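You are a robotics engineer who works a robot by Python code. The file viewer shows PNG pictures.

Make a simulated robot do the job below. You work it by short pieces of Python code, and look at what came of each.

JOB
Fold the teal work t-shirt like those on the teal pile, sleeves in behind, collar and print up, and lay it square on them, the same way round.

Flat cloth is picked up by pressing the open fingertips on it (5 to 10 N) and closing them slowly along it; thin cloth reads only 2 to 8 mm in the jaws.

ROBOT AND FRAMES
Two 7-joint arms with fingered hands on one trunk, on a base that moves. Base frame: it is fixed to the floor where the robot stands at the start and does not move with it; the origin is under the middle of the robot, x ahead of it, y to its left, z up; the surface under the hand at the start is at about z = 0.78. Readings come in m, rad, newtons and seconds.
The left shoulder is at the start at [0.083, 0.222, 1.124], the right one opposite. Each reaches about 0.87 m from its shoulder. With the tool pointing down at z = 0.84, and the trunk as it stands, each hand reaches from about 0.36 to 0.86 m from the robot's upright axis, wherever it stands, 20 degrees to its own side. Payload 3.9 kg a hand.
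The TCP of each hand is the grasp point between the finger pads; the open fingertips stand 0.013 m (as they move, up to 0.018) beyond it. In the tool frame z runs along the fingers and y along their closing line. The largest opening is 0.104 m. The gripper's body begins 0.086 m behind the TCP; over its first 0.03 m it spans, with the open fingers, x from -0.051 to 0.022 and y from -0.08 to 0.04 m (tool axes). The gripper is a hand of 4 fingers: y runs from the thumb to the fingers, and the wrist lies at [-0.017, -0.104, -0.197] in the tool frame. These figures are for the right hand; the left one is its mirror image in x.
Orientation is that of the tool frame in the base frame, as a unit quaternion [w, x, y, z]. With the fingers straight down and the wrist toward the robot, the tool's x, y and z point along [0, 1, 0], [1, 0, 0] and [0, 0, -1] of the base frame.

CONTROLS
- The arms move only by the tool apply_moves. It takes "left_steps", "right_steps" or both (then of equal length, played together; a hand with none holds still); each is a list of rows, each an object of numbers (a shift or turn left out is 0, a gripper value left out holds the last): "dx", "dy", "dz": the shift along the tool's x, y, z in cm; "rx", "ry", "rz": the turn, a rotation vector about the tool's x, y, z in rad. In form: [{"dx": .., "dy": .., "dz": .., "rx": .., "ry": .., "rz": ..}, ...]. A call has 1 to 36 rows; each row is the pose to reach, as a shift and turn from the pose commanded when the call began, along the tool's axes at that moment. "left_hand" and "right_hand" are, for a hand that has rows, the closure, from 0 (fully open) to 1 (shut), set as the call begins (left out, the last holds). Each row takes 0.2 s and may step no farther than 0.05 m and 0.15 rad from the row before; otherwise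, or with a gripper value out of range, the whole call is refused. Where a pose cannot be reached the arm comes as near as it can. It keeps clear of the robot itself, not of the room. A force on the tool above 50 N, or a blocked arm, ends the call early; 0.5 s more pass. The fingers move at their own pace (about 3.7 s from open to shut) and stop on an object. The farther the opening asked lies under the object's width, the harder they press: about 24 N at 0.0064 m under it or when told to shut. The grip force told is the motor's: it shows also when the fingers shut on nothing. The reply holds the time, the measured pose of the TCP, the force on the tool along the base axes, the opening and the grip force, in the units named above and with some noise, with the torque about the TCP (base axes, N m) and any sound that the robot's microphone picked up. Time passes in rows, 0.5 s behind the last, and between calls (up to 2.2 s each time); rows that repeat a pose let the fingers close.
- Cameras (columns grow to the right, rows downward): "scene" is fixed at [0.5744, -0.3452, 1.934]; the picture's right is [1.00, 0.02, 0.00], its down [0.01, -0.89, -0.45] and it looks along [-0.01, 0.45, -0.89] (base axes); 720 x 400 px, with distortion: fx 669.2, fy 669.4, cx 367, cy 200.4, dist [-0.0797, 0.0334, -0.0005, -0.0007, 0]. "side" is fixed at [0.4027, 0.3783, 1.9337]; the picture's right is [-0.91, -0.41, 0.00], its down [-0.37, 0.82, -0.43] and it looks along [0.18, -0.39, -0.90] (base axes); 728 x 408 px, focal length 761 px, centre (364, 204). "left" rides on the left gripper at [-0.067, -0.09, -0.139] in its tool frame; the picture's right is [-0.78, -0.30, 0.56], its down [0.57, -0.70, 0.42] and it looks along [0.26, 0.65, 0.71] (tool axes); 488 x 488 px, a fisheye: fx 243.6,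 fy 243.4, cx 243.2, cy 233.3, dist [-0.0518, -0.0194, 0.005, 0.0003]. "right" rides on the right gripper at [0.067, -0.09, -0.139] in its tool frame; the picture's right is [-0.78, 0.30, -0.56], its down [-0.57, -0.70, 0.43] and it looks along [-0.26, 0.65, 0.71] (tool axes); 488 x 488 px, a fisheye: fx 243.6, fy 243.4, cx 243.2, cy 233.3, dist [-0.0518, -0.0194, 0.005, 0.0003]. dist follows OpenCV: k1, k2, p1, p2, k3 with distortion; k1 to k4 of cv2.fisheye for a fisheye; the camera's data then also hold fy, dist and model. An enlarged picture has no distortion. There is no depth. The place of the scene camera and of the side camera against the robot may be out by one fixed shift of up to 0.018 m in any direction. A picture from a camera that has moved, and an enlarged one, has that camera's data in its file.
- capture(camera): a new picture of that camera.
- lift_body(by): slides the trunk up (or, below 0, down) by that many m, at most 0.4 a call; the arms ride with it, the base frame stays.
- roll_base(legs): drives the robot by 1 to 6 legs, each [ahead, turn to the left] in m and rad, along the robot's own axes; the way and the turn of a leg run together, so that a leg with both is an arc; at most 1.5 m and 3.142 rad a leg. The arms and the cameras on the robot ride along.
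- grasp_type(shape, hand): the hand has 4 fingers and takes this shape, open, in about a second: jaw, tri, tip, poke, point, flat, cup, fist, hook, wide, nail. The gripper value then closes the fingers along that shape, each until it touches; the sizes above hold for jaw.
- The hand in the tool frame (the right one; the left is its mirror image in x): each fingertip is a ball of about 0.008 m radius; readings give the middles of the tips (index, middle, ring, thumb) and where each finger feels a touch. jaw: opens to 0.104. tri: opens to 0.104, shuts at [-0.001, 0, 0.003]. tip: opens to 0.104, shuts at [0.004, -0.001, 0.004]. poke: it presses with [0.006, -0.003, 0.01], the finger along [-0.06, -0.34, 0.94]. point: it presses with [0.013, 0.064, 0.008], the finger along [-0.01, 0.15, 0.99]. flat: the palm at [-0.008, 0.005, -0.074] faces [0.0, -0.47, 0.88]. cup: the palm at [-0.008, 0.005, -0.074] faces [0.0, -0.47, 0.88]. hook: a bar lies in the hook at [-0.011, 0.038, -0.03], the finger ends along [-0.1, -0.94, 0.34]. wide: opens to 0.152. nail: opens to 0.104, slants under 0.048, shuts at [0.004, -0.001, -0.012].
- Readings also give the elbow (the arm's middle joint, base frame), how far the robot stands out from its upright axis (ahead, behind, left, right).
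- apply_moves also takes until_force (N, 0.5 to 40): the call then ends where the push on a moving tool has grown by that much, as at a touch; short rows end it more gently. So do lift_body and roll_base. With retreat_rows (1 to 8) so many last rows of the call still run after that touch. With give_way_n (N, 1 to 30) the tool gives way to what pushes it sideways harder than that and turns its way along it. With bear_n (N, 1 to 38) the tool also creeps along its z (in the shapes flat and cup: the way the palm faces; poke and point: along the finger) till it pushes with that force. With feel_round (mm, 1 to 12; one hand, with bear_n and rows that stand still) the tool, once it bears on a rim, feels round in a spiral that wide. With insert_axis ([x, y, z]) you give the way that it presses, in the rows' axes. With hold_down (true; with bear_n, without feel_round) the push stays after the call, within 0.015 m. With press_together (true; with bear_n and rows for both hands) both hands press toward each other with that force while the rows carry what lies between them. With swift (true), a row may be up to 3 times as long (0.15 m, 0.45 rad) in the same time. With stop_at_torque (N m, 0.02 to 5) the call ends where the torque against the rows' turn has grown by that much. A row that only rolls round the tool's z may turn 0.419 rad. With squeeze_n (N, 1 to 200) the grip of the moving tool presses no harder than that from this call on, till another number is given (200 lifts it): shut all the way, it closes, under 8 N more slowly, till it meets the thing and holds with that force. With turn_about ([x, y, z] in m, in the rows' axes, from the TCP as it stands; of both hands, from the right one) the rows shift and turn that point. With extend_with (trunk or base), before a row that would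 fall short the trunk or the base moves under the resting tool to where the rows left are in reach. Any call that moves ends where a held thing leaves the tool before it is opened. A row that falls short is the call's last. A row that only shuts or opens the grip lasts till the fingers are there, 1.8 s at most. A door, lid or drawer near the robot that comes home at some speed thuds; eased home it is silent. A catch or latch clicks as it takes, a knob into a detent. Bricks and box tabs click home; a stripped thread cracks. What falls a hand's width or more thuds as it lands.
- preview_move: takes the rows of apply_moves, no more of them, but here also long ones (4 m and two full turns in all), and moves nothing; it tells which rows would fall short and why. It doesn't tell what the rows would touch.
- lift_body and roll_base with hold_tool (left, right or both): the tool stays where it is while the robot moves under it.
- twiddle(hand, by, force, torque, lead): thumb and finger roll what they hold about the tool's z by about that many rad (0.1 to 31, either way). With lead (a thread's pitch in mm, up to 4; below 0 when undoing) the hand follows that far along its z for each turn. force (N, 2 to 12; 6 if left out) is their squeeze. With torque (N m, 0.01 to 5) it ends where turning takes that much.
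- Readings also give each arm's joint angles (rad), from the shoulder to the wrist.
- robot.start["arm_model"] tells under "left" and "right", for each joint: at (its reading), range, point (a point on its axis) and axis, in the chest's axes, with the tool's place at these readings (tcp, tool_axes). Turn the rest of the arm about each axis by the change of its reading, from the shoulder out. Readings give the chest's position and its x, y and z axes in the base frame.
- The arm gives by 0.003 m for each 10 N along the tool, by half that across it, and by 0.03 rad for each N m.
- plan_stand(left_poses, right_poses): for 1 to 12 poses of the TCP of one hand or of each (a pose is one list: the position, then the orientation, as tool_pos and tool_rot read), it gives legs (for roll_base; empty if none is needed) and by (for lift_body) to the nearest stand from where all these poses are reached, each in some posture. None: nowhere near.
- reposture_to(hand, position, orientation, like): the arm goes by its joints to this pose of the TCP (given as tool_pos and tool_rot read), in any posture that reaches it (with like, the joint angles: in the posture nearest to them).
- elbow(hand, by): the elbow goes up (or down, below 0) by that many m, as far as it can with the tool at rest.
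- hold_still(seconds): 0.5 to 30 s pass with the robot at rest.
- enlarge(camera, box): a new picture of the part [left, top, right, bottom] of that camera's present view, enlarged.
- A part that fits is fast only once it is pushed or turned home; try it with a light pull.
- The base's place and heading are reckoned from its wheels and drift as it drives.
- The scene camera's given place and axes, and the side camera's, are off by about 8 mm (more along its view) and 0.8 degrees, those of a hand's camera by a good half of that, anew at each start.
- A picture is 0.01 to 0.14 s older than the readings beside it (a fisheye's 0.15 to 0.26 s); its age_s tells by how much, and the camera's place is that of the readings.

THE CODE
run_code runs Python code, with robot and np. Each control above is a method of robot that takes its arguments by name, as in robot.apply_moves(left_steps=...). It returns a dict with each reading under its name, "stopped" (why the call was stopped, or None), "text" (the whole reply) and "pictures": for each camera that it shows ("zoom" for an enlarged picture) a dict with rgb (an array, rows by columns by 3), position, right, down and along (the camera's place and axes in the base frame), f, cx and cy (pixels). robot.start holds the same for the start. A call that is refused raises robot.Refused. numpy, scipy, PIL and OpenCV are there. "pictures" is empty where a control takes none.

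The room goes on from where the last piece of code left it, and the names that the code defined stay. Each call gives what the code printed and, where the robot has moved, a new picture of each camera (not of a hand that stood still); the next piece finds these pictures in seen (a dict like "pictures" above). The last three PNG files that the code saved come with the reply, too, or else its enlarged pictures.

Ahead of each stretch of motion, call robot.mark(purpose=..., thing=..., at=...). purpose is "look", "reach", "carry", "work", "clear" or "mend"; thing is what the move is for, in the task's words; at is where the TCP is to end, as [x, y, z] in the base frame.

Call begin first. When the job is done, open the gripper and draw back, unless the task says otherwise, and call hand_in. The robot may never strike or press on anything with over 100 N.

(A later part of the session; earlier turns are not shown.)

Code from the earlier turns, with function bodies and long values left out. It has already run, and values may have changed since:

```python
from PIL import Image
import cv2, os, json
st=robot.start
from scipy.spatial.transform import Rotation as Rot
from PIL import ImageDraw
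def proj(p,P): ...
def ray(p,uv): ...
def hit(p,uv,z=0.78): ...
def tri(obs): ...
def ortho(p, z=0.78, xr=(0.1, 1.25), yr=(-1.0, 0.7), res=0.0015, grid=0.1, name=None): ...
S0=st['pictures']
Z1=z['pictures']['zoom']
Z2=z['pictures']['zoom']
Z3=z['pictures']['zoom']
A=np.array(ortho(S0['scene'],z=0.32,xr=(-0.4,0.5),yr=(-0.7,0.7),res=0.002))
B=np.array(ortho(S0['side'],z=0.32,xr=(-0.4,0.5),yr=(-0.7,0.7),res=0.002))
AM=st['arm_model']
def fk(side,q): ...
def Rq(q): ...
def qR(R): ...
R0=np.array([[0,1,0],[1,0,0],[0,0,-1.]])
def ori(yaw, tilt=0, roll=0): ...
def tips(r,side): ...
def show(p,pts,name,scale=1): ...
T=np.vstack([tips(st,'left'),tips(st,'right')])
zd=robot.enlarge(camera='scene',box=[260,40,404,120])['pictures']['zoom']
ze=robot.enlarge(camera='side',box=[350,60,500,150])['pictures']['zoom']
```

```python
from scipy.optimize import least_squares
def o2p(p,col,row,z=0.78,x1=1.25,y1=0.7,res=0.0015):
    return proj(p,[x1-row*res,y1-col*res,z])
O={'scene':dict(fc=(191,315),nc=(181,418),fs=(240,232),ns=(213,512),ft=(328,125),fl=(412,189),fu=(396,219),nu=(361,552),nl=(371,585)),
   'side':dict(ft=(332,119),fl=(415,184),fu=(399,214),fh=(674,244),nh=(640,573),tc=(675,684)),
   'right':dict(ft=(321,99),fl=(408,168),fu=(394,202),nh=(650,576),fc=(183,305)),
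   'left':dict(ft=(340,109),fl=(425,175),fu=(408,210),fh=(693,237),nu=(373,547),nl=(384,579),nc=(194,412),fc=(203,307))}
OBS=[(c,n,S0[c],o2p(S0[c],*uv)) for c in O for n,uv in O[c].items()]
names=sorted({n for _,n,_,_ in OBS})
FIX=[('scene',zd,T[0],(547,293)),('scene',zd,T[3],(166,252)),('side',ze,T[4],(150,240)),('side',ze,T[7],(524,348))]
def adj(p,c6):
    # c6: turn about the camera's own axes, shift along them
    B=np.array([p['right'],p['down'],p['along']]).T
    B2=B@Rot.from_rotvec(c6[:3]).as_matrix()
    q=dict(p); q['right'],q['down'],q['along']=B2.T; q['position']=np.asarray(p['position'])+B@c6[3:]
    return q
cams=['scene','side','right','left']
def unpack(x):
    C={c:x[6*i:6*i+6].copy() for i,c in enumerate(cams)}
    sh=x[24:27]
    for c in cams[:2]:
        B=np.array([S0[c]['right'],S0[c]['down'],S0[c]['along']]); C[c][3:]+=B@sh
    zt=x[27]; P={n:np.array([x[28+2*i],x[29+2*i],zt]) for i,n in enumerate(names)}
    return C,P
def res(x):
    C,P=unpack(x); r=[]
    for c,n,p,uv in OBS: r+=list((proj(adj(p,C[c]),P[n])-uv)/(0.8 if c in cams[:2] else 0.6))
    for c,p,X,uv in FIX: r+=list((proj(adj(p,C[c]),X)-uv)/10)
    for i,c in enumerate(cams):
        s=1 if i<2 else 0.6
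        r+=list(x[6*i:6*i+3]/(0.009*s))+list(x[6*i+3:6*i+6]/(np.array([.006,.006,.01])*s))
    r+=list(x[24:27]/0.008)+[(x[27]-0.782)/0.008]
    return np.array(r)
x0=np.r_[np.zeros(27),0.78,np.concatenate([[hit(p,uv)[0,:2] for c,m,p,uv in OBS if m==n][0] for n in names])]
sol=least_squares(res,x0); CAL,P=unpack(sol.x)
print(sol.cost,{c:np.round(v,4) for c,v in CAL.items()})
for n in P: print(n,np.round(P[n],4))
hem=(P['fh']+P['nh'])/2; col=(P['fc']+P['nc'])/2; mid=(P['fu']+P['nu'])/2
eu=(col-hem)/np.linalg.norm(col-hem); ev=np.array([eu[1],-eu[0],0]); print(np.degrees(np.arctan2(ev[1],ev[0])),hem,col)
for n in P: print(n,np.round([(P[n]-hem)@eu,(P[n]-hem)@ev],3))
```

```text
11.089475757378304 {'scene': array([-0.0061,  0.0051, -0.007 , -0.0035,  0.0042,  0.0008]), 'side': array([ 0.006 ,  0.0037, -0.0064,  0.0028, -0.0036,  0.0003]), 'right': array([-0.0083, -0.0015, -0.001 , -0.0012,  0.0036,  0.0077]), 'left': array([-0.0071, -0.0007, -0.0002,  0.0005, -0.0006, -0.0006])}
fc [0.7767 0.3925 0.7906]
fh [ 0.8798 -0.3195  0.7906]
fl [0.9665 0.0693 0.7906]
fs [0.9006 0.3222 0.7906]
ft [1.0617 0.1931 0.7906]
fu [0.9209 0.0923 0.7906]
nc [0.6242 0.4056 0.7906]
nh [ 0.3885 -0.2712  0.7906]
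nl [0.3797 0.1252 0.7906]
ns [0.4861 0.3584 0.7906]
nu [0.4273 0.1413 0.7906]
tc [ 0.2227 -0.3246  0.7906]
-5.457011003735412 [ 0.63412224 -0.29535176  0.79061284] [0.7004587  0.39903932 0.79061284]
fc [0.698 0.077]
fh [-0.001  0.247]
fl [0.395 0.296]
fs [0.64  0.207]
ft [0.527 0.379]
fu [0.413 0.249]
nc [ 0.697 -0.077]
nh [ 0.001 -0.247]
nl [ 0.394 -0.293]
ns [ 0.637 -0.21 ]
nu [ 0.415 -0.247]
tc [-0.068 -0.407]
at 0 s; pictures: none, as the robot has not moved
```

```python
def cal(p,c): return adj(p,CAL[c])
def ortho2(p,o,ang,z,ar,br,res=0.001,grid=0.05,name=None,gain=1.0,polys=()):
    # picture: up = direction ang (a), right = b
    ea=np.array([np.cos(np.radians(ang)),np.sin(np.radians(ang)),0]); eb=np.array([ea[1],-ea[0],0])
    a=np.arange(ar[1],ar[0],-res); b=np.arange(br[0],br[1],res)
    Aa,Bb=np.meshgrid(a,b,indexing='ij'); o=np.array([o[0],o[1],z])
    uv=proj(p,o+Aa[...,None]*ea+Bb[...,None]*eb).astype(np.float32)
    im=cv2.remap(p['rgb'],uv[...,0],uv[...,1],cv2.INTER_CUBIC)
    I=Image.fromarray(np.clip(im*float(gain),0,255).astype(np.uint8)); d=ImageDraw.Draw(I,'RGBA')
    if grid:
        for x in np.arange(np.ceil(ar[0]/grid)*grid,ar[1],grid):
            r=(ar[1]-x)/res; d.line([(0,r),(I.width,r)],fill=(255,255,0,60)); d.text((2,r),f'{x:.2f}',fill=(255,0,0,255))
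        for y in np.arange(np.ceil(br[0]/grid)*grid,br[1],grid):
            c=(y-br[0])/res; d.line([(c,0),(c,I.height)],fill=(255,255,0,60)); d.text((c+2,2),f'{y:.2f}',fill=(255,0,0,255))
    for pl in polys:
        pl=np.asarray(pl)[:,:2]-o[:2]
        d.line([((q@eb[:2]-br[0])/res,(ar[1]-q@ea[:2])/res) for q in pl],fill=(255,0,0,200))
    if name: I.save(name)
    return I
ortho2(cal(Z3,'right'),(0.62,-0.77),-5,0.81,(-0.3,0.3),(-0.3,0.3),res=0.0007,name='a.png')
print('grey corner',tri([(cal(Z1,'side'),(368,353)),(cal(S0['right'],'right'),(222,448))]))
ortho2(cal(Z2,'scene'),hem,84.54,0.79,(0.2,0.8),(-0.42,0.42),res=0.001,name='b.png',gain=1.4)
```

```text
grey corner (array([ 0.3735956 , -0.37319708,  0.78592925]), [8.026710355395279e-05, 8.026710355397474e-05])
at 0 s; pictures: a.png, b.png
```

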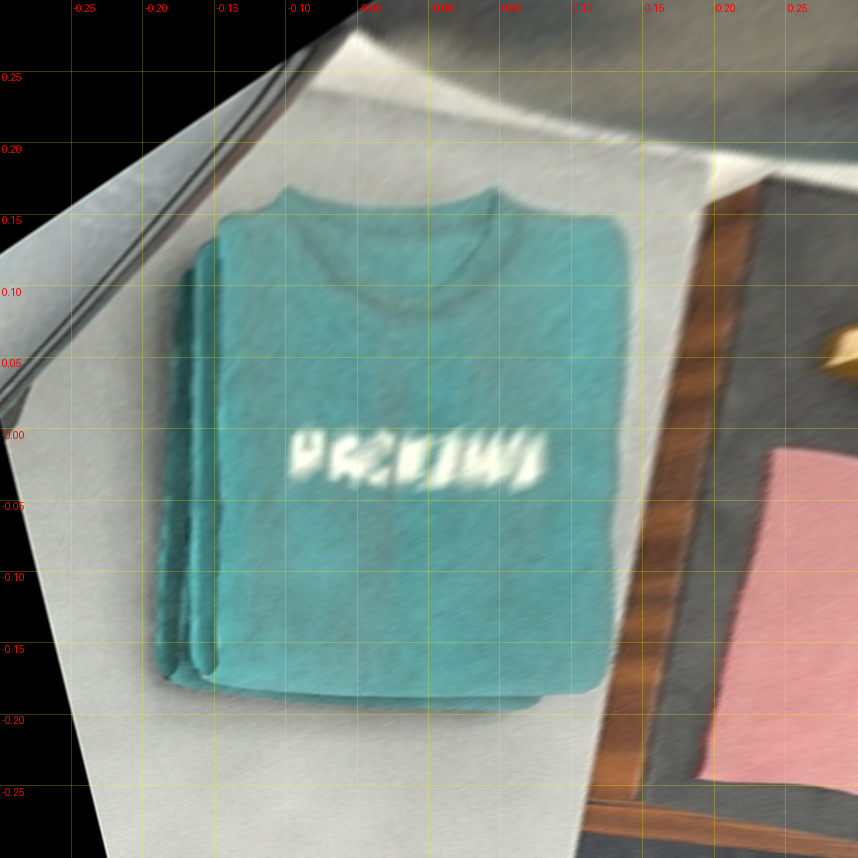

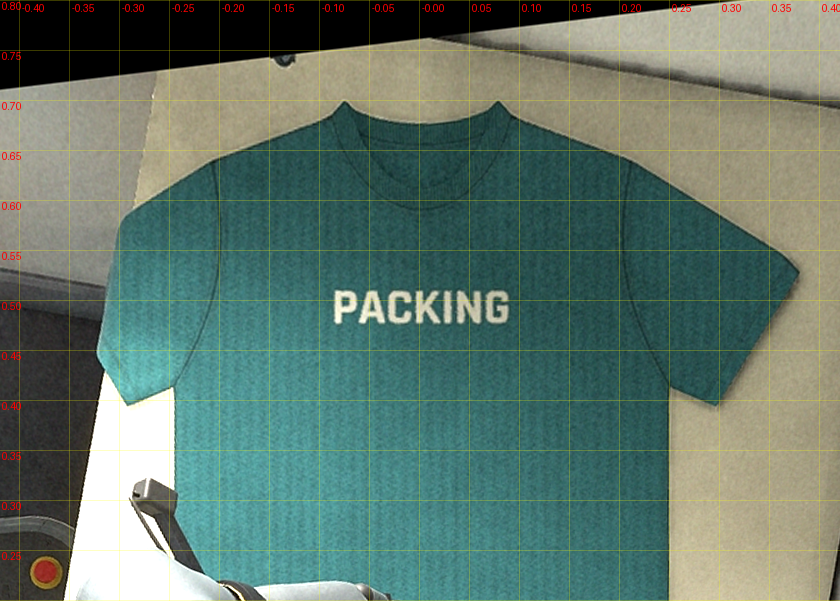

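```python
def ik(side,pos,R,chest,q0,head=0.0,w=0.02,elz=None):
    H=Rot.from_euler('z',head,degrees=True).as_matrix()
    p=H.T@(np.array(pos)-chest); Rr=H.T@R
    lo,hi=np.array(AM[side]['range']).T
    def f(q):
        a,b,pts,_=fk(side,q)
        return np.r_[(a-p)*10,Rot.from_matrix(b@Rr.T).as_rotvec()*2,w*(q-q0)]
    s=least_squares(f,np.clip(q0,lo+.03,hi-.03),bounds=(lo+.02,hi-.02))
    a,b,pts,_=fk(side,s.x)
    return s.x,np.linalg.norm(a-p),np.linalg.norm(Rot.from_matrix(b@Rr.T).as_rotvec()),pts@H.T+chest
ZT=0.79
def SP(u,v,z=0.0): 
    p=hem+u*eu+v*ev; return np.array([p[0],p[1],ZT+z])
W1=hit(cal(S0['scene'],'scene'),[o2p(S0['scene'],232,37),o2p(S0['scene'],122,440)],0.79); print('left wall',W1)
nw=np.array([W1[0,1]-W1[1,1],-(W1[0,0]-W1[1,0]),0]); nw/=np.linalg.norm(nw); print(nw)
def wall(p): return (np.asarray(p)-W1[0])@nw
ch=np.array([0,0,1.12])
qL=np.array(AM['left']['at']);qR_=np.array(AM['right']['at'])
Y=-5.46
for nm,v,z in [('near',-0.14,0.012),('top',0.11,0.26),('end',-0.22,0.02),('far',0.06,0.012),('top2',-0.18,0.25)]:
    qL,e,er,pts=ik('left',SP(0.63,v,z),ori(Y),ch,qL); print(nm,'L',np.round(SP(0.63,v,z),3),np.round(qL,2),round(e,3),round(er,3),'wall',np.round(wall(pts[3:]),2),round(wall(SP(0.63,v,z)),3))
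    qR_,e,er,pts=ik('right',SP(0.04,v,z),ori(Y),ch,qR_); print(nm,'R',np.round(qR_,2),round(e,3),round(er,3))
for chz in (1.12,1.25):
  for base,head in [((0,0),0),((0,0),20),((0,-0.2),25)]:
    c=np.array([*base,chz]); ql=qL.copy();qr=qR_.copy()
    for yaw in (0,30,60,84.5):
        ql,e,er,pl=ik('left',SP(0.34,-0.19,0.012),ori(yaw),c,ql,head); qr,e2,er2,pr=ik('right',SP(0.34,0.03,0.012),ori(yaw),c,qr,head)
    print(chz,base,head,np.round(ql,2),round(e,3),round(er,3),np.round(pl[3],2),'|',np.round(qr,2),round(e2,3),round(er2,3),np.round(pr[3],2))
```

```text
left wall [[1.19089528 0.33697318 0.79      ]
 [0.59192146 0.49372411 0.79      ]]
[-0.25317323 -0.96742096  0.        ]
near L [0.555 0.345 0.802] [ 0.11  1.2  -0.36  2.02  0.78 -0.96  0.6 ] 0.0 0.0 wall [0.13 0.13 0.15 0.15] 0.153
near R [ 0.46  1.39 -0.66  2.09 -2.34  1.06 -2.11] 0.0 0.0
top L [0.804 0.321 1.05 ] [ 1.41  0.68 -0.62  0.66  1.01 -1.26  0.06] 0.0 0.001 wall [0.23 0.2  0.11 0.11] 0.113
top R [ 1.27  0.89 -0.6   0.97 -2.16  1.37 -2.85] 0.0 0.0
end L [0.475 0.353 0.81 ] [ 0.53  1.88 -1.18  2.28  0.54 -0.46  1.26] 0.0 0.001 wall [0.11 0.12 0.17 0.16] 0.166
end R [ 0.5   1.64 -0.79  2.38 -2.38  1.02 -1.85] 0.0 0.0
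far L [0.754 0.326 0.802] [ 1.05  0.95 -1.19  1.14  1.19 -0.72  0.45] 0.0 0.001 wall [0.16 0.15 0.12 0.12] 0.121
far R [ 0.9   0.97 -0.86  1.24 -2.19  0.94 -2.57] 0.0 0.0
top2 L [0.515 0.349 1.04 ] [ 1.21  2.02 -1.08  2.28  1.59 -0.92  0.62] 0.0 0.0 wall [0.13 0.14 0.16 0.15] 0.16
top2 R [ 0.99  1.86 -0.64  2.22 -1.62  1.23 -2.25] 0.0 0.0
1.12 (0, 0) 0 [ 1.28  0.59 -1.47  1.88  1.24 -1.99  2.98] 0.005 0.047 [0.36 0.3  1.07] | [ 1.57 -0.01 -2.52  0.14 -2.84 -1.1  -1.35] 0.006 0.031 [ 0.36 -0.12  1.08]
1.12 (0, 0) 20 [ 1.37  0.1  -1.5   1.51  1.12 -1.99  2.8 ] 0.0 0.0 [0.29 0.27 1.06] | [ 1.81  0.64 -2.55  1.01 -2.76 -0.76 -1.56] 0.0 0.0 [ 0.44 -0.14  1.21]
1.12 (0, -0.2) 25 [ 1.08  0.48 -1.32  1.73  0.73 -1.99  2.4 ] 0.0 0.0 [0.2  0.2  1.01] | [ 1.62  0.73 -2.02  1.2  -1.57  0.21 -2.98] 0.033 0.423 [ 0.46 -0.33  1.17]
1.25 (0, 0) 0 [ 0.85  0.38 -1.38  1.57  0.71 -1.99  2.84] 0.0 0.0 [0.31 0.27 1.07] | [ 1.37 -0.07 -2.53  0.13 -2.84 -0.85 -1.49] 0.027 0.126 [ 0.34 -0.13  1.16]
1.25 (0, 0) 20 [ 0.77 -0.18 -1.27  1.05  0.26 -1.92  2.42] 0.0 0.0 [0.2  0.2  1.05] | [ 1.44  0.43 -2.55  0.58 -2.65 -0.8  -1.66] 0.0 0.001 [ 0.44 -0.11  1.22]
1.25 (0, -0.2) 25 [ 0.67  0.2  -1.13  1.34  0.16 -1.82  2.15] 0.0 0.0 [0.15 0.13 1.03] | [ 1.43  0.51 -2.15  0.93 -1.58  0.02 -2.98] 0.037 0.418 [ 0.45 -0.29  1.22]
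at 0 s; pictures: none, as the robot has not moved
```

```python
from scipy.spatial.transform import Slerp
LAST=dict(st); CMD={}
def sync(r=None,sides=('left','right')):
    r=r or LAST
    for s in sides: CMD[s]=(np.array(r[s+'_tool_pos'],float),Rq(r[s+'_tool_rot']))
sync()
def rows_for(side,poses):
    p0,Ra=CMD[side]; out=[]
    for p,R in poses:
        d=Ra.T@(np.asarray(p)-p0)*100; w=Rot.from_matrix(Ra.T@R).as_rotvec()
        out.append(dict(zip(['dx','dy','dz','rx','ry','rz'],[round(float(x),4) for x in np.r_[d,w]])))
    return out
def brief(r):
    print('t',r.get('time'),'stopped',r.get('stopped'))
    for s in ('left','right'):
        if s+'_tool_pos' in r:
            print(s,r[s+'_tool_pos'],'F',r.get(s+'_ft_force'),'w',r.get(s+'_width'),'g',r.get(s+'_grip_force'),'q',r.get(s+'_joint angles'),'el',r.get(s+'_elbow'))
    print('base',r.get('robot x, y, heading'),'chest',r.get('chest position'))
def go(L=None,Rr=None,resync=False,**kw):
    a={}
    if L is not None: a['left_steps']=rows_for('left',L)
    if Rr is not None: a['right_steps']=rows_for('right',Rr)
    r=robot.apply_moves(**a,**kw); LAST.update(r)
    for s,ps in (('left',L),('right',Rr)):
        if ps is None: continue
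        if resync or r['stopped'] or np.linalg.norm(np.array(r[s+'_tool_pos'])-ps[-1][0])>0.006: sync(r,(s,))
        else: CMD[s]=(np.array(ps[-1][0],float),ps[-1][1])
    brief(r); return r
def pre(L=None,Rr=None):
    a={}
    if L is not None: a['left_steps']=rows_for('left',L)
    if Rr is not None: a['right_steps']=rows_for('right',Rr)
    r=robot.preview_move(**a); print(r['text']); return r
def ease(n,k=0.6):
    t=np.arange(1,n+1)/n; return (1-k)*t+k*(0.5-0.5*np.cos(np.pi*t))
def line(side,p,R,n,via=None):
    p0,Ra=CMD[side]; sl=Slerp([0,1],Rot.from_matrix([Ra,R])); p=np.asarray(p,float); out=[]
    for t in ease(n):
        t=min(t,1.0)
        q=p0+(p-p0)*t if via is None else (1-t)**2*p0+2*t*(1-t)*np.asarray(via)+t*t*p
        out.append((q,sl(t).as_matrix()))
    return out
UL,UR=0.628,0.04
pl,pr=SP(UL,-0.14,0.042),SP(UR,-0.14,0.042)
L=line('left',pl,ori(Y),11,via=pl+[0,0,0.13]); Rr=line('right',pr,ori(Y),11,via=pr+[0,0,0.1])
pre(L,Rr)
robot.mark(purpose='reach',thing='teal work t-shirt, near fold line',at=SP(UL,-0.14,0.014).tolist())
r=go(L,Rr,left_hand=0.42,right_hand=0.42)
print(r['text'])
```

```text
every row is in reach
left fingertips at the last pose, as now bent (base frame): [[0.612, 0.325, 0.829], [0.615, 0.348, 0.828], [0.617, 0.372, 0.832], [0.494, 0.348, 0.831]]
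right fingertips at the last pose, as now bent (base frame): [[0.559, -0.236, 0.829], [0.557, -0.259, 0.828], [0.554, -0.283, 0.832], [0.439, -0.237, 0.831]]
t 2.7 stopped None
left [0.5543, 0.3428, 0.8317] F [0.1, -0.5, -0.2] w 0.0598 g 0.0 q [0.103, 1.159, -0.262, 2.058, 0.813, -1.068, 0.56] el [0.1211, 0.4841, 1.0009]
right [0.4989, -0.2422, 0.8319] F [-0.3, 0.3, 0.3] w 0.0616 g 0.0 q [0.433, 1.41, -0.553, 2.117, -2.269, 1.108, -2.162] el [0.162, -0.498, 1.0819]
base [-0.0012, 0.0001, 0.001] chest [0.0, -0.0, 1.1195]
time: 2.7
left_tool_pos: [0.5543, 0.3428, 0.8317]
left_tool_rot: [-0.001, 0.74, 0.673, 0.0]
left_ft_force: [0.1, -0.5, -0.2]
left_moment: [0.05, 0.01, 0.03]
left_width: 0.0598
left_grip_force: 0.0
left_shape: jaw
left_fingertips: [[-0.0098, 0.0367, 0.0035], [0.0114, 0.0377, 0.0039], [0.0329, 0.0376, 0.0004], [0.0002, -0.0386, 0.0029]]
left_joint angles: [0.103, 1.159, -0.262, 2.058, 0.813, -1.068, 0.56]
left_elbow: [0.1211, 0.4841, 1.0009]
right_tool_pos: [0.4989, -0.2422, 0.8319]
right_tool_rot: [0.0, 0.739, 0.674, 0.002]
right_ft_force: [-0.3, 0.3, 0.3]
right_moment: [-0.04, -0.01, -0.02]
right_width: 0.0616
right_grip_force: 0.0
right_shape: jaw
right_fingertips: [[0.0108, 0.038, 0.0038], [-0.0104, 0.0377, 0.0035], [-0.0329, 0.0381, 0.0012], [0.0005, -0.0392, 0.0033]]
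right_joint angles: [0.433, 1.41, -0.553, 2.117, -2.269, 1.108, -2.162]
right_elbow: [0.162, -0.498, 1.0819]
left joints allow a turn about the tool's z of: [3.491, -1.396]
right joints allow a turn about the tool's z of: [5.585, -0.524]
trunk travel left (down, up): [-0.573, 0.367]
robot x, y, heading: [-0.0012, 0.0001, 0.001]
stands out: [0.62, 0.24, 0.56, 0.57]
chest position: [0.0, -0.0, 1.1195]
chest axes: [[1.0, 0.0, -0.0002], [0.0, 1.0, -0.0001], [0.0002, 0.0001, 1.0]]
at 3 s; pictures: scene, right, left, side
```

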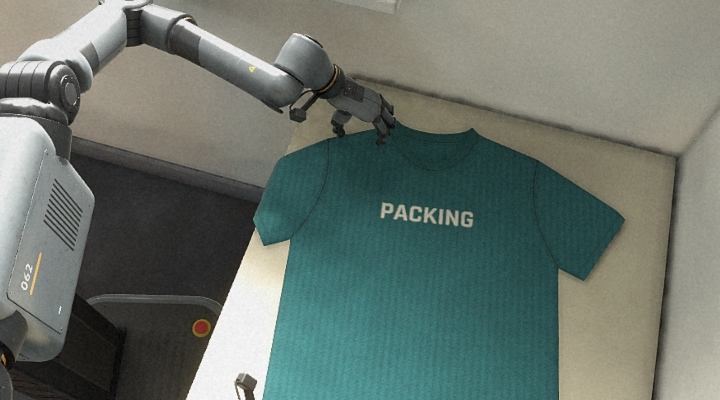

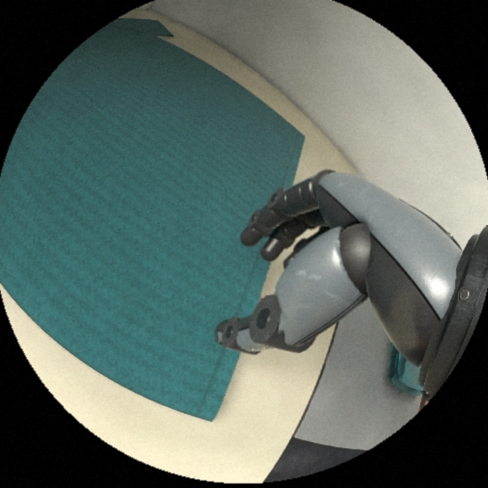

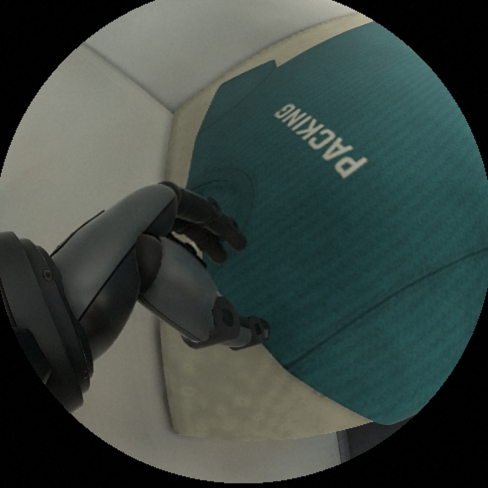

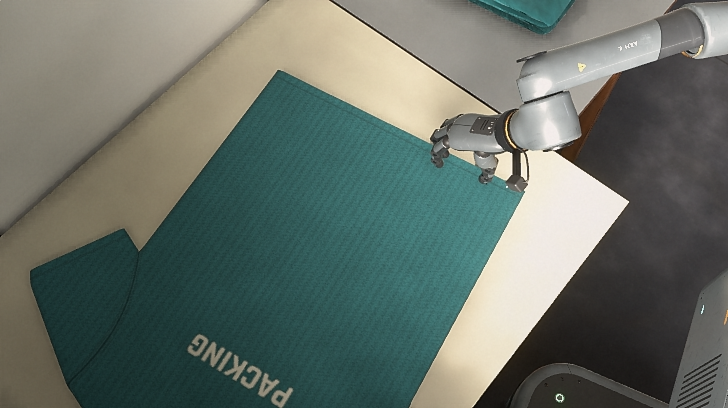

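```python
S1=dict(seen)
ZP1=robot.enlarge(camera='side',box=[450,0,600,84])['pictures']['zoom']
Image.fromarray(ZP1['rgb']).save('c.png')
def cross(p,s=0.006): return [[p+[s,0,0],p-[s,0,0]],[p+[0,s,0],p-[0,s,0]]]
pl_=sum([cross(t) for t in np.vstack([tips(LAST,'left'),tips(LAST,'right')])],[])
ortho2(cal(S1['left'],'left'),hem,84.54,0.79,(0.35,0.8),(-0.4,0.15),res=0.0008,name='a.png',gain=1.8,polys=pl_)
ortho2(cal(S1['right'],'right'),hem,84.54,0.79,(-0.15,0.25),(-0.4,0.3),res=0.0008,name='b.png',gain=1.2,polys=pl_)
```

```text
at 3 s; pictures: c.png, a.png, b.png
```

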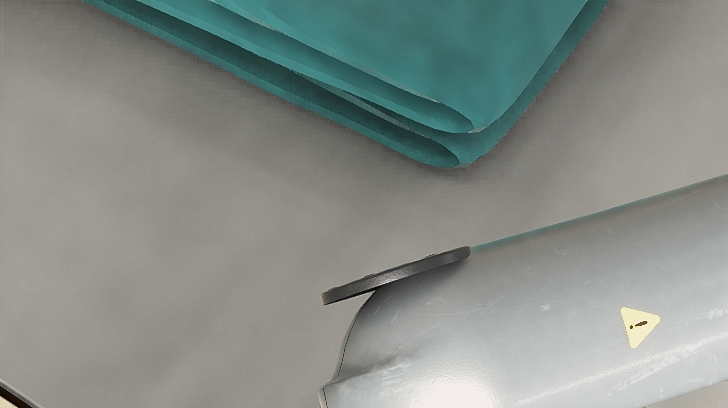

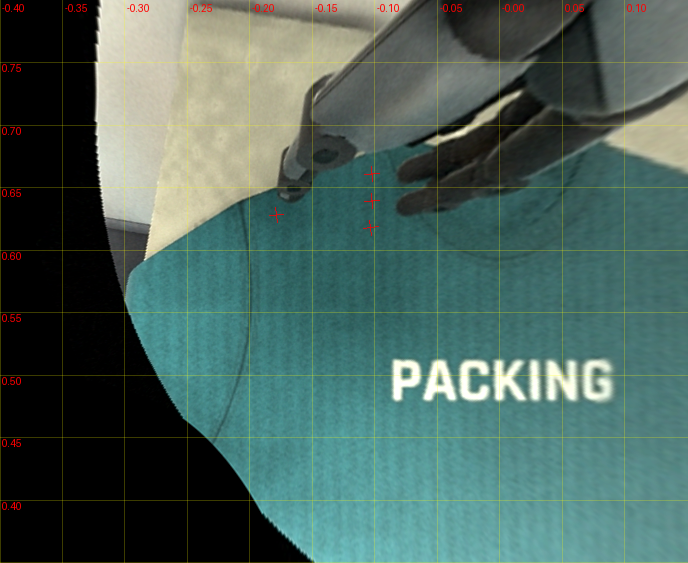

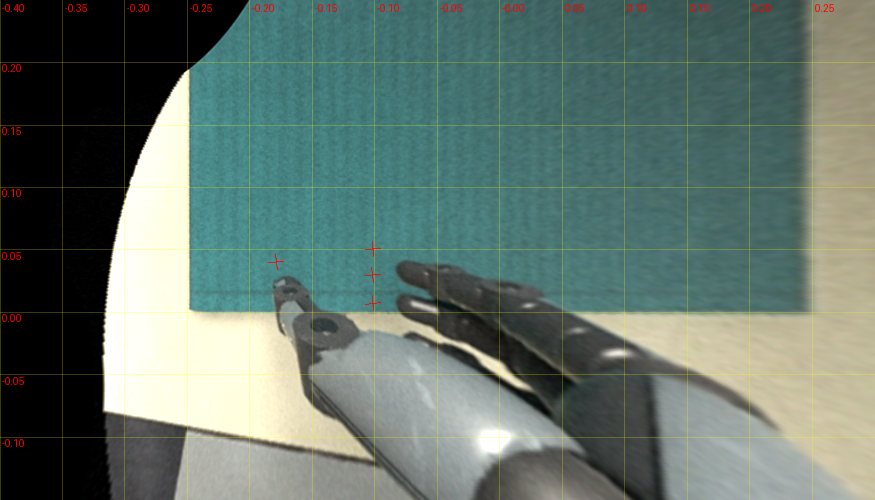

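```python
def down(side,d,n):
    p,R=CMD[side]; return [(p-np.array([0,0,d*(i+1)/n]),R) for i in range(n)]
def still(side,n): return [CMD[side]]*n
r=go(down('left',0.04,8),down('right',0.04,8),until_force=3)
r=go(still('left',4),still('right',4),bear_n=7,resync=True)
print(r['text'])
```

```text
t 5.0 stopped stopped in row 8 (left hand): the force on the tool changed by as much as was asked; the commanded pose now lies on the row's line, as far along as the tool got
left [0.554, 0.3424, 0.7991] F [-0.1, 0.1, 0.6] w 0.0603 g 0.0 q [0.086, 1.112, -0.311, 2.014, 0.744, -1.012, 0.555] el [0.1181, 0.4772, 0.9869]
right [0.4989, -0.2422, 0.798] F [-0.1, -0.1, 0.5] w 0.059 g 0.0 q [0.407, 1.36, -0.606, 2.087, -2.36, 1.068, -2.143] el [0.162, -0.4949, 1.065]
base [-0.0012, 0.0001, 0.001] chest [-0.0005, -0.0001, 1.1194]
t 6.3 stopped None
left [0.5546, 0.3425, 0.7979] F [-0.9, 0.0, 5.6] w 0.0603 g 0.1 q [0.082, 1.107, -0.314, 2.009, 0.731, -1.0, 0.555] el [0.1169, 0.4769, 0.985]
right [0.4985, -0.242, 0.7967] F [0.7, -0.2, 7.0] w 0.0614 g 0.0 q [0.403, 1.356, -0.607, 2.087, -2.372, 1.063, -2.136] el [0.1621, -0.4951, 1.064]
base [-0.0012, 0.0001, 0.001] chest [-0.0012, -0.0004, 1.1196]
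time: 6.3
left_tool_pos: [0.5546, 0.3425, 0.7979]
left_tool_rot: [0.003, 0.74, 0.673, 0.004]
left_ft_force: [-0.9, 0.0, 5.6]
left_mean force: [-0.44, 0.01, 4.41]
left_moment: [-0.02, -0.2, 0.01]
left_width: 0.0603
left_grip_force: 0.1
left_shape: jaw
left_fingertips: [[-0.0095, 0.0375, 0.0036], [0.0114, 0.0377, 0.0039], [0.0329, 0.0376, 0.0004], [0.0002, -0.0386, 0.0029]]
left_joint angles: [0.082, 1.107, -0.314, 2.009, 0.731, -1.0, 0.555]
left_elbow: [0.1169, 0.4769, 0.985]
right_tool_pos: [0.4985, -0.242, 0.7967]
right_tool_rot: [0.003, 0.738, 0.674, 0.005]
right_ft_force: [0.7, -0.2, 7.0]
right_mean force: [0.18, -0.35, 5.37]
right_moment: [-0.08, -0.13, -0.03]
right_width: 0.0614
right_grip_force: 0.0
right_shape: jaw
right_fingertips: [[0.0108, 0.038, 0.0038], [-0.0104, 0.0377, 0.0035], [-0.0325, 0.039, -0.0001], [-0.0003, -0.0373, 0.0034]]
right_joint angles: [0.403, 1.356, -0.607, 2.087, -2.372, 1.063, -2.136]
right_elbow: [0.1621, -0.4951, 1.064]
left joints allow a turn about the tool's z of: [3.491, -1.571]
right joints allow a turn about the tool's z of: [5.585, -0.524]
trunk travel left (down, up): [-0.572, 0.368]
robot x, y, heading: [-0.0012, 0.0001, 0.001]
stands out: [0.62, 0.24, 0.56, 0.57]
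chest position: [-0.0012, -0.0004, 1.1196]
chest axes: [[1.0, 0.0, 0.0014], [0.0, 1.0, 0.0001], [-0.0014, -0.0001, 1.0]]
at 6 s; pictures: scene, right, left, side
```

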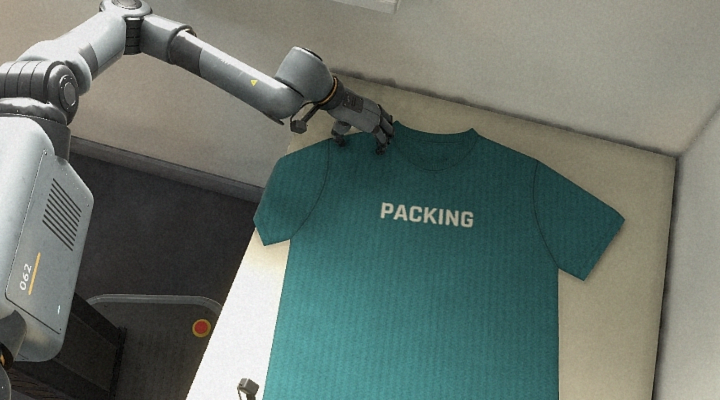

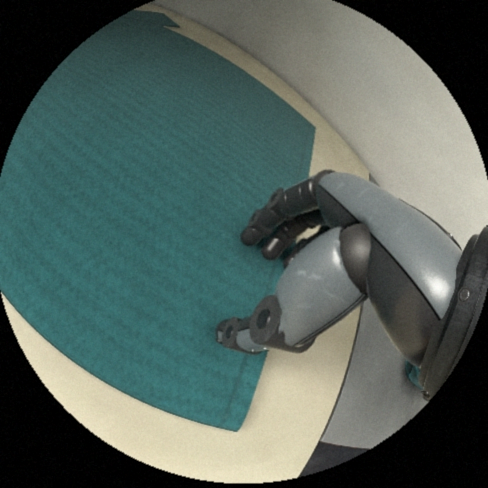

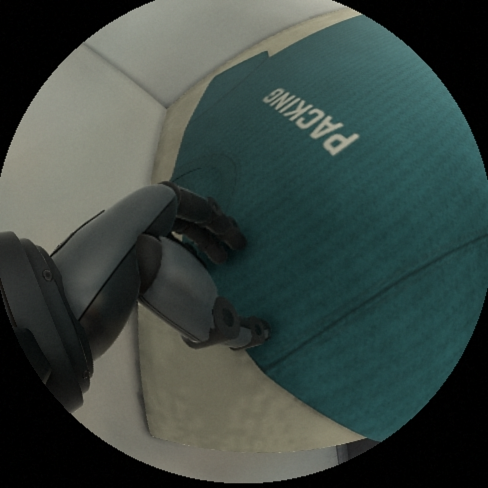

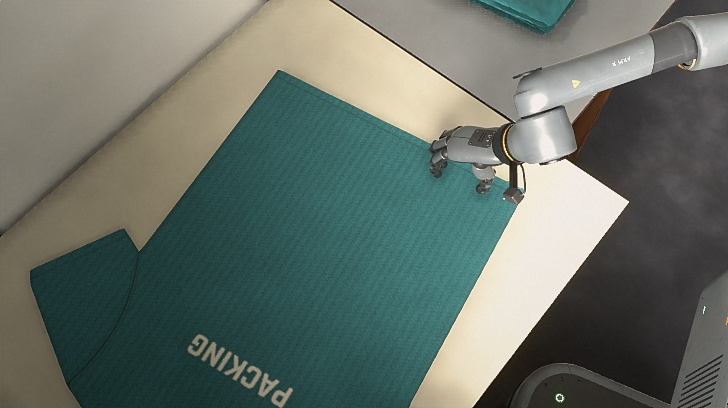

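```python
robot.mark(purpose='work',thing='teal work t-shirt, pinch the near fold line',at=LAST['left_tool_pos'])
r=go(still('left',13),still('right',13),bear_n=7,left_hand=1,right_hand=1,resync=True)
print(r['left_fingertips'],r['right_fingertips'])
print([l for l in r['text'].split('\n') if 'touch' in l])
robot.enlarge(camera='left',box=[170,220,320,370]);robot.enlarge(camera='right',box=[170,220,320,370]);
```

```text
t 11.8 stopped None
left [0.5543, 0.3421, 0.7992] F [0.4, -0.7, 6.1] w 0.0 g 24.0 q [0.087, 1.108, -0.314, 2.011, 0.738, -1.009, 0.555] el [0.1178, 0.4769, 0.986]
right [0.4986, -0.2419, 0.7976] F [-0.6, 0.5, 7.3] w 0.0 g 23.8 q [0.405, 1.358, -0.607, 2.084, -2.361, 1.063, -2.142] el [0.1619, -0.4951, 1.065]
base [-0.0012, 0.0001, 0.001] chest [-0.0013, -0.0004, 1.1196]
[[-0.0072, 0.0058, 0.005], [0.0117, 0.0055, 0.0048], [0.0293, -0.0007, 0.0001], [-0.0003, -0.0112, 0.0037]] [[0.0063, 0.0053, 0.0054], [-0.0111, 0.0056, 0.0054], [-0.0287, 0.001, -0.0005], [-0.0007, -0.0119, 0.0042]]
[]
at 12 s; pictures: scene, right, left, side, 019_zoom.png, 020_zoom.png
```

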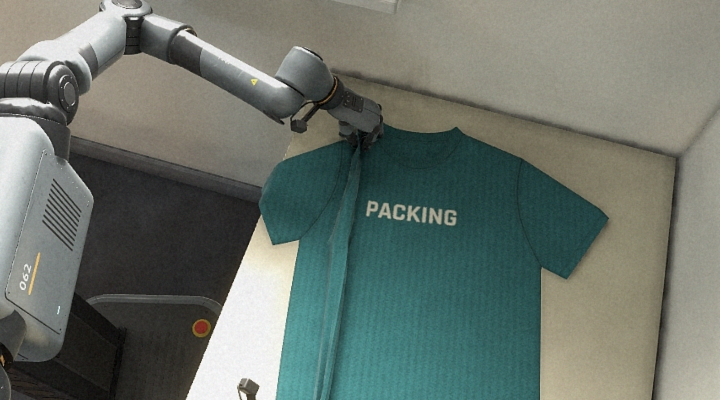

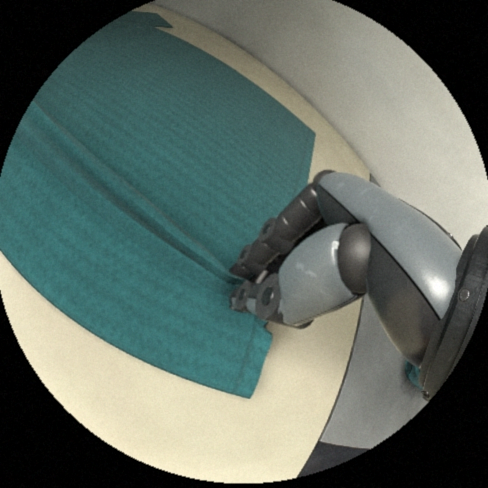

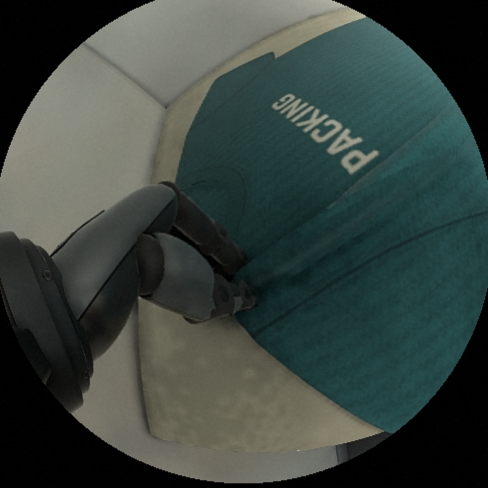

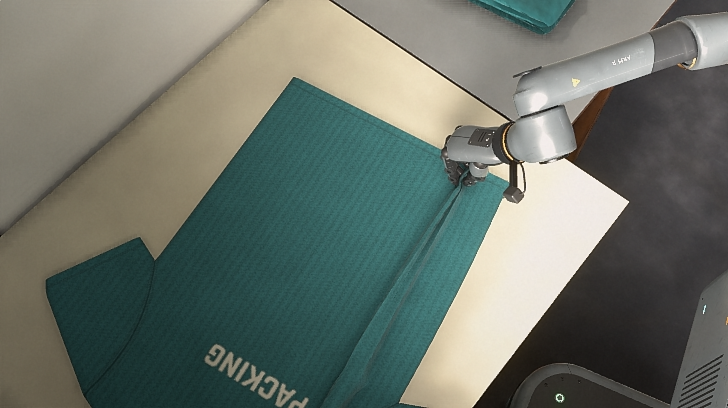

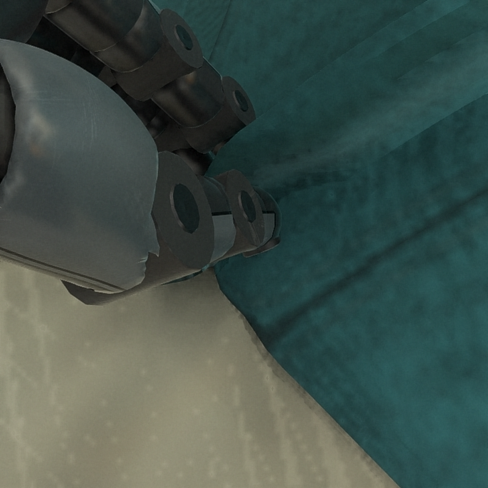

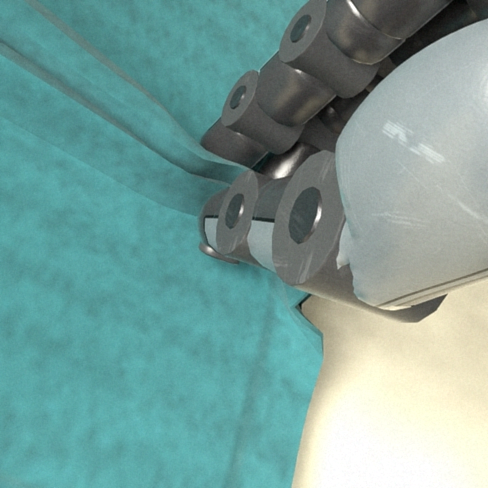

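```python
ZT=0.786
def pair(vz,ul,ur,R=None):
    R=ori(Y) if R is None else R
    return [(SP(ul,v,z),R) for v,z in vz],[(SP(ur,v,z),R) for v,z in vz]
t=ease(16)
vz=[(-0.14+0.225*(a**1.25),0.013+0.24*a) for a in t]
L,Rr=pair(vz,UL+0.002,UR-0.002)
robot.mark(purpose='work',thing='teal work t-shirt, fold the near side and sleeve behind',at=L[-1][0].tolist())
r=go(L,Rr)
```

```text
t 15.4 stopped None
left [0.7799, 0.3244, 1.0332] F [-0.4, -2.0, -0.5] w 0.0 g 23.9 q [1.244, 0.782, -0.564, 0.962, 0.995, -1.321, 0.161] el [0.347, 0.3511, 1.1111]
right [0.724, -0.2664, 1.0335] F [-0.3, 1.8, -0.5] w 0.0 g 24.4 q [1.208, 0.974, -0.628, 1.126, -2.11, 1.372, -2.773] el [0.319, -0.397, 1.1231]
base [-0.0012, 0.0001, 0.001] chest [0.0008, -0.0003, 1.1195]
at 15 s; pictures: scene, right, left, side
```

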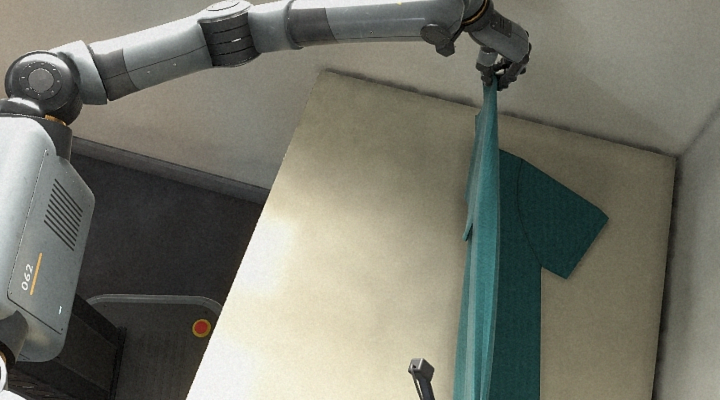

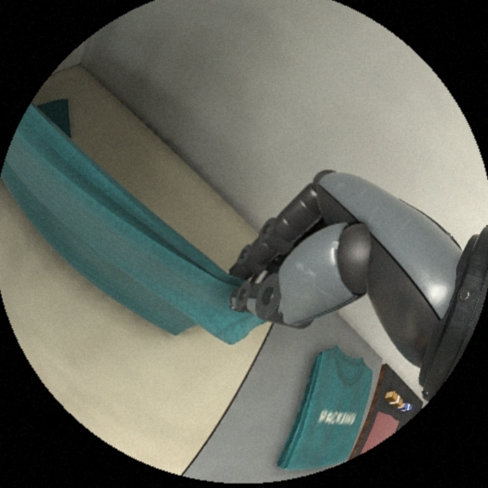

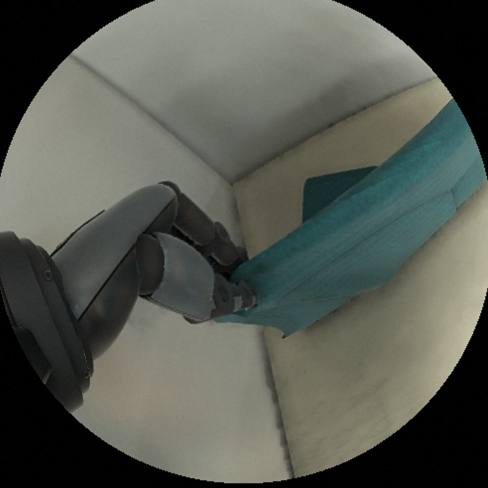

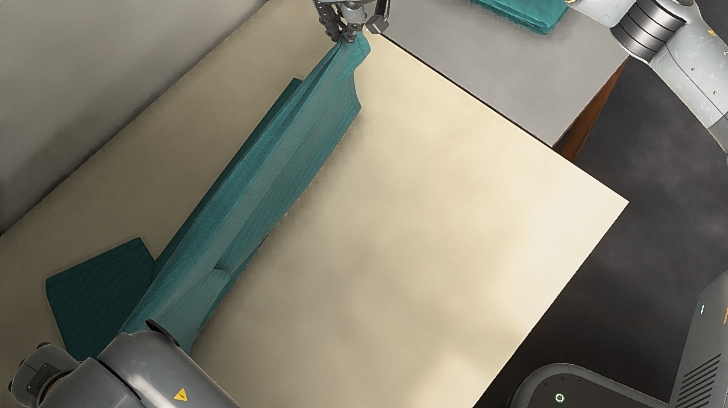

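```python
S2=dict(seen)
ZP2=robot.enlarge(camera='right',box=[265,335,405,480])['pictures']['zoom']
za=robot.enlarge(camera='side',box=[100,190,400,400])['pictures']['zoom']
zb=robot.enlarge(camera='left',box=[230,130,480,380])['pictures']['zoom']
zc=robot.enlarge(camera='scene',box=[380,60,620,300])['pictures']['zoom']
Image.fromarray(np.clip(za['rgb']*1.3,0,255).astype(np.uint8)).save('a.png')
Image.fromarray(np.clip(zb['rgb']*1.6,0,255).astype(np.uint8)).resize((900,900),Image.LANCZOS).save('b.png')
Image.fromarray(np.clip(zc['rgb']*1.5,0,255).astype(np.uint8)).save('c.png')
```

```text
at 17 s; pictures: a.png, b.png, c.png
```

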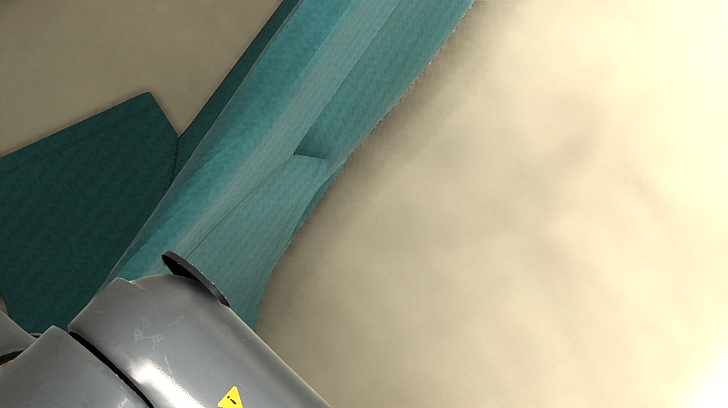

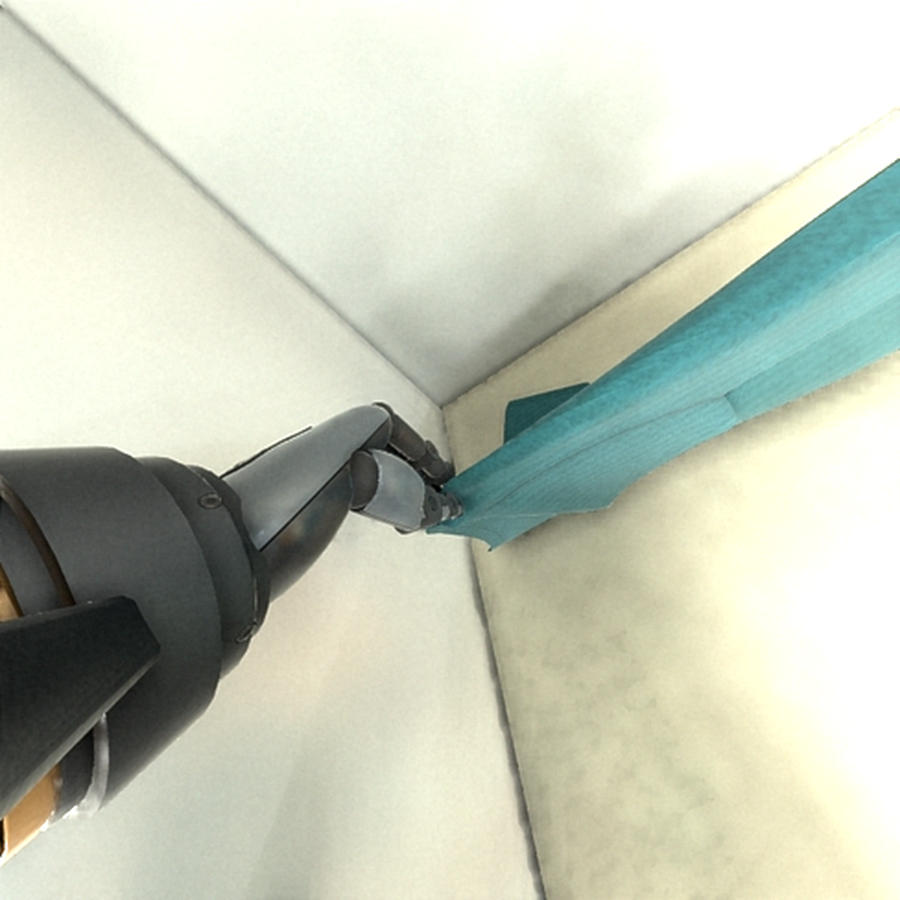

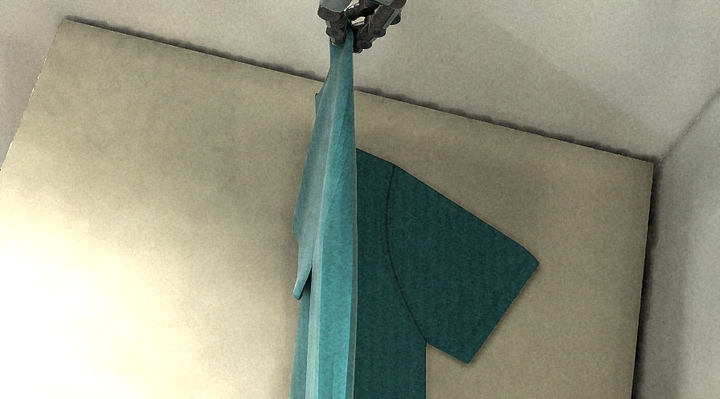

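```python
def UVZ(X): return np.round([(X-hem)@eu,(X-hem)@ev,X[2]-ZT],3)
k=488/900
for nm,obs in dict(tip=[(cal(zb,'left'),(610*k,506*k)),(cal(zc,'scene'),(293,229))],
   low=[(cal(zb,'left'),(738*k,424*k)),(cal(zc,'scene'),(297,298)),(cal(za,'side'),(326,158))],
   und=[(cal(zb,'left'),(724*k,396*k)),(cal(za,'side'),(294,154))],
   hemc=[(cal(S2['right'],'right'),(231,344)),(cal(S2['side'],'side'),(370,50))],
   hemb=[(cal(S2['right'],'right'),(178,335)),(cal(S2['side'],'side'),(360,109))]).items():
    X,e=tri(obs); print(nm,UVZ(X),np.round(e,3))
print(UVZ(np.array(LAST['left_tool_pos'])),UVZ(np.array(LAST['right_tool_pos'])))
ortho2(cal(ZP2,'right'),(0.62,-0.77),-5,0.815,(-0.3,0.3),(-0.3,0.3),res=0.0007,name='a.png')
ortho2(cal(Z3,'right'),(0.62,-0.77),-5,0.815,(-0.3,0.3),(-0.3,0.3),res=0.0007,name='b.png')
ortho2(cal(ZP1,'side'),(0.62,-0.77),-5,0.815,(-0.3,0.3),(-0.3,0.3),res=0.0007,name='c.png')
```

```text
tip [0.517 0.059 0.043] [0.001 0.001]
low [0.399 0.059 0.118] [0.003 0.001 0.003]
und [0.418 0.066 0.169] [0.001 0.001]
hemc [0.002 0.054 0.191] [0.002 0.002]
hemb [-0.009  0.079 -0.01 ] [0.001 0.001]
[0.631 0.086 0.247] [0.037 0.087 0.248]
at 17 s; pictures: a.png, b.png, c.png
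```

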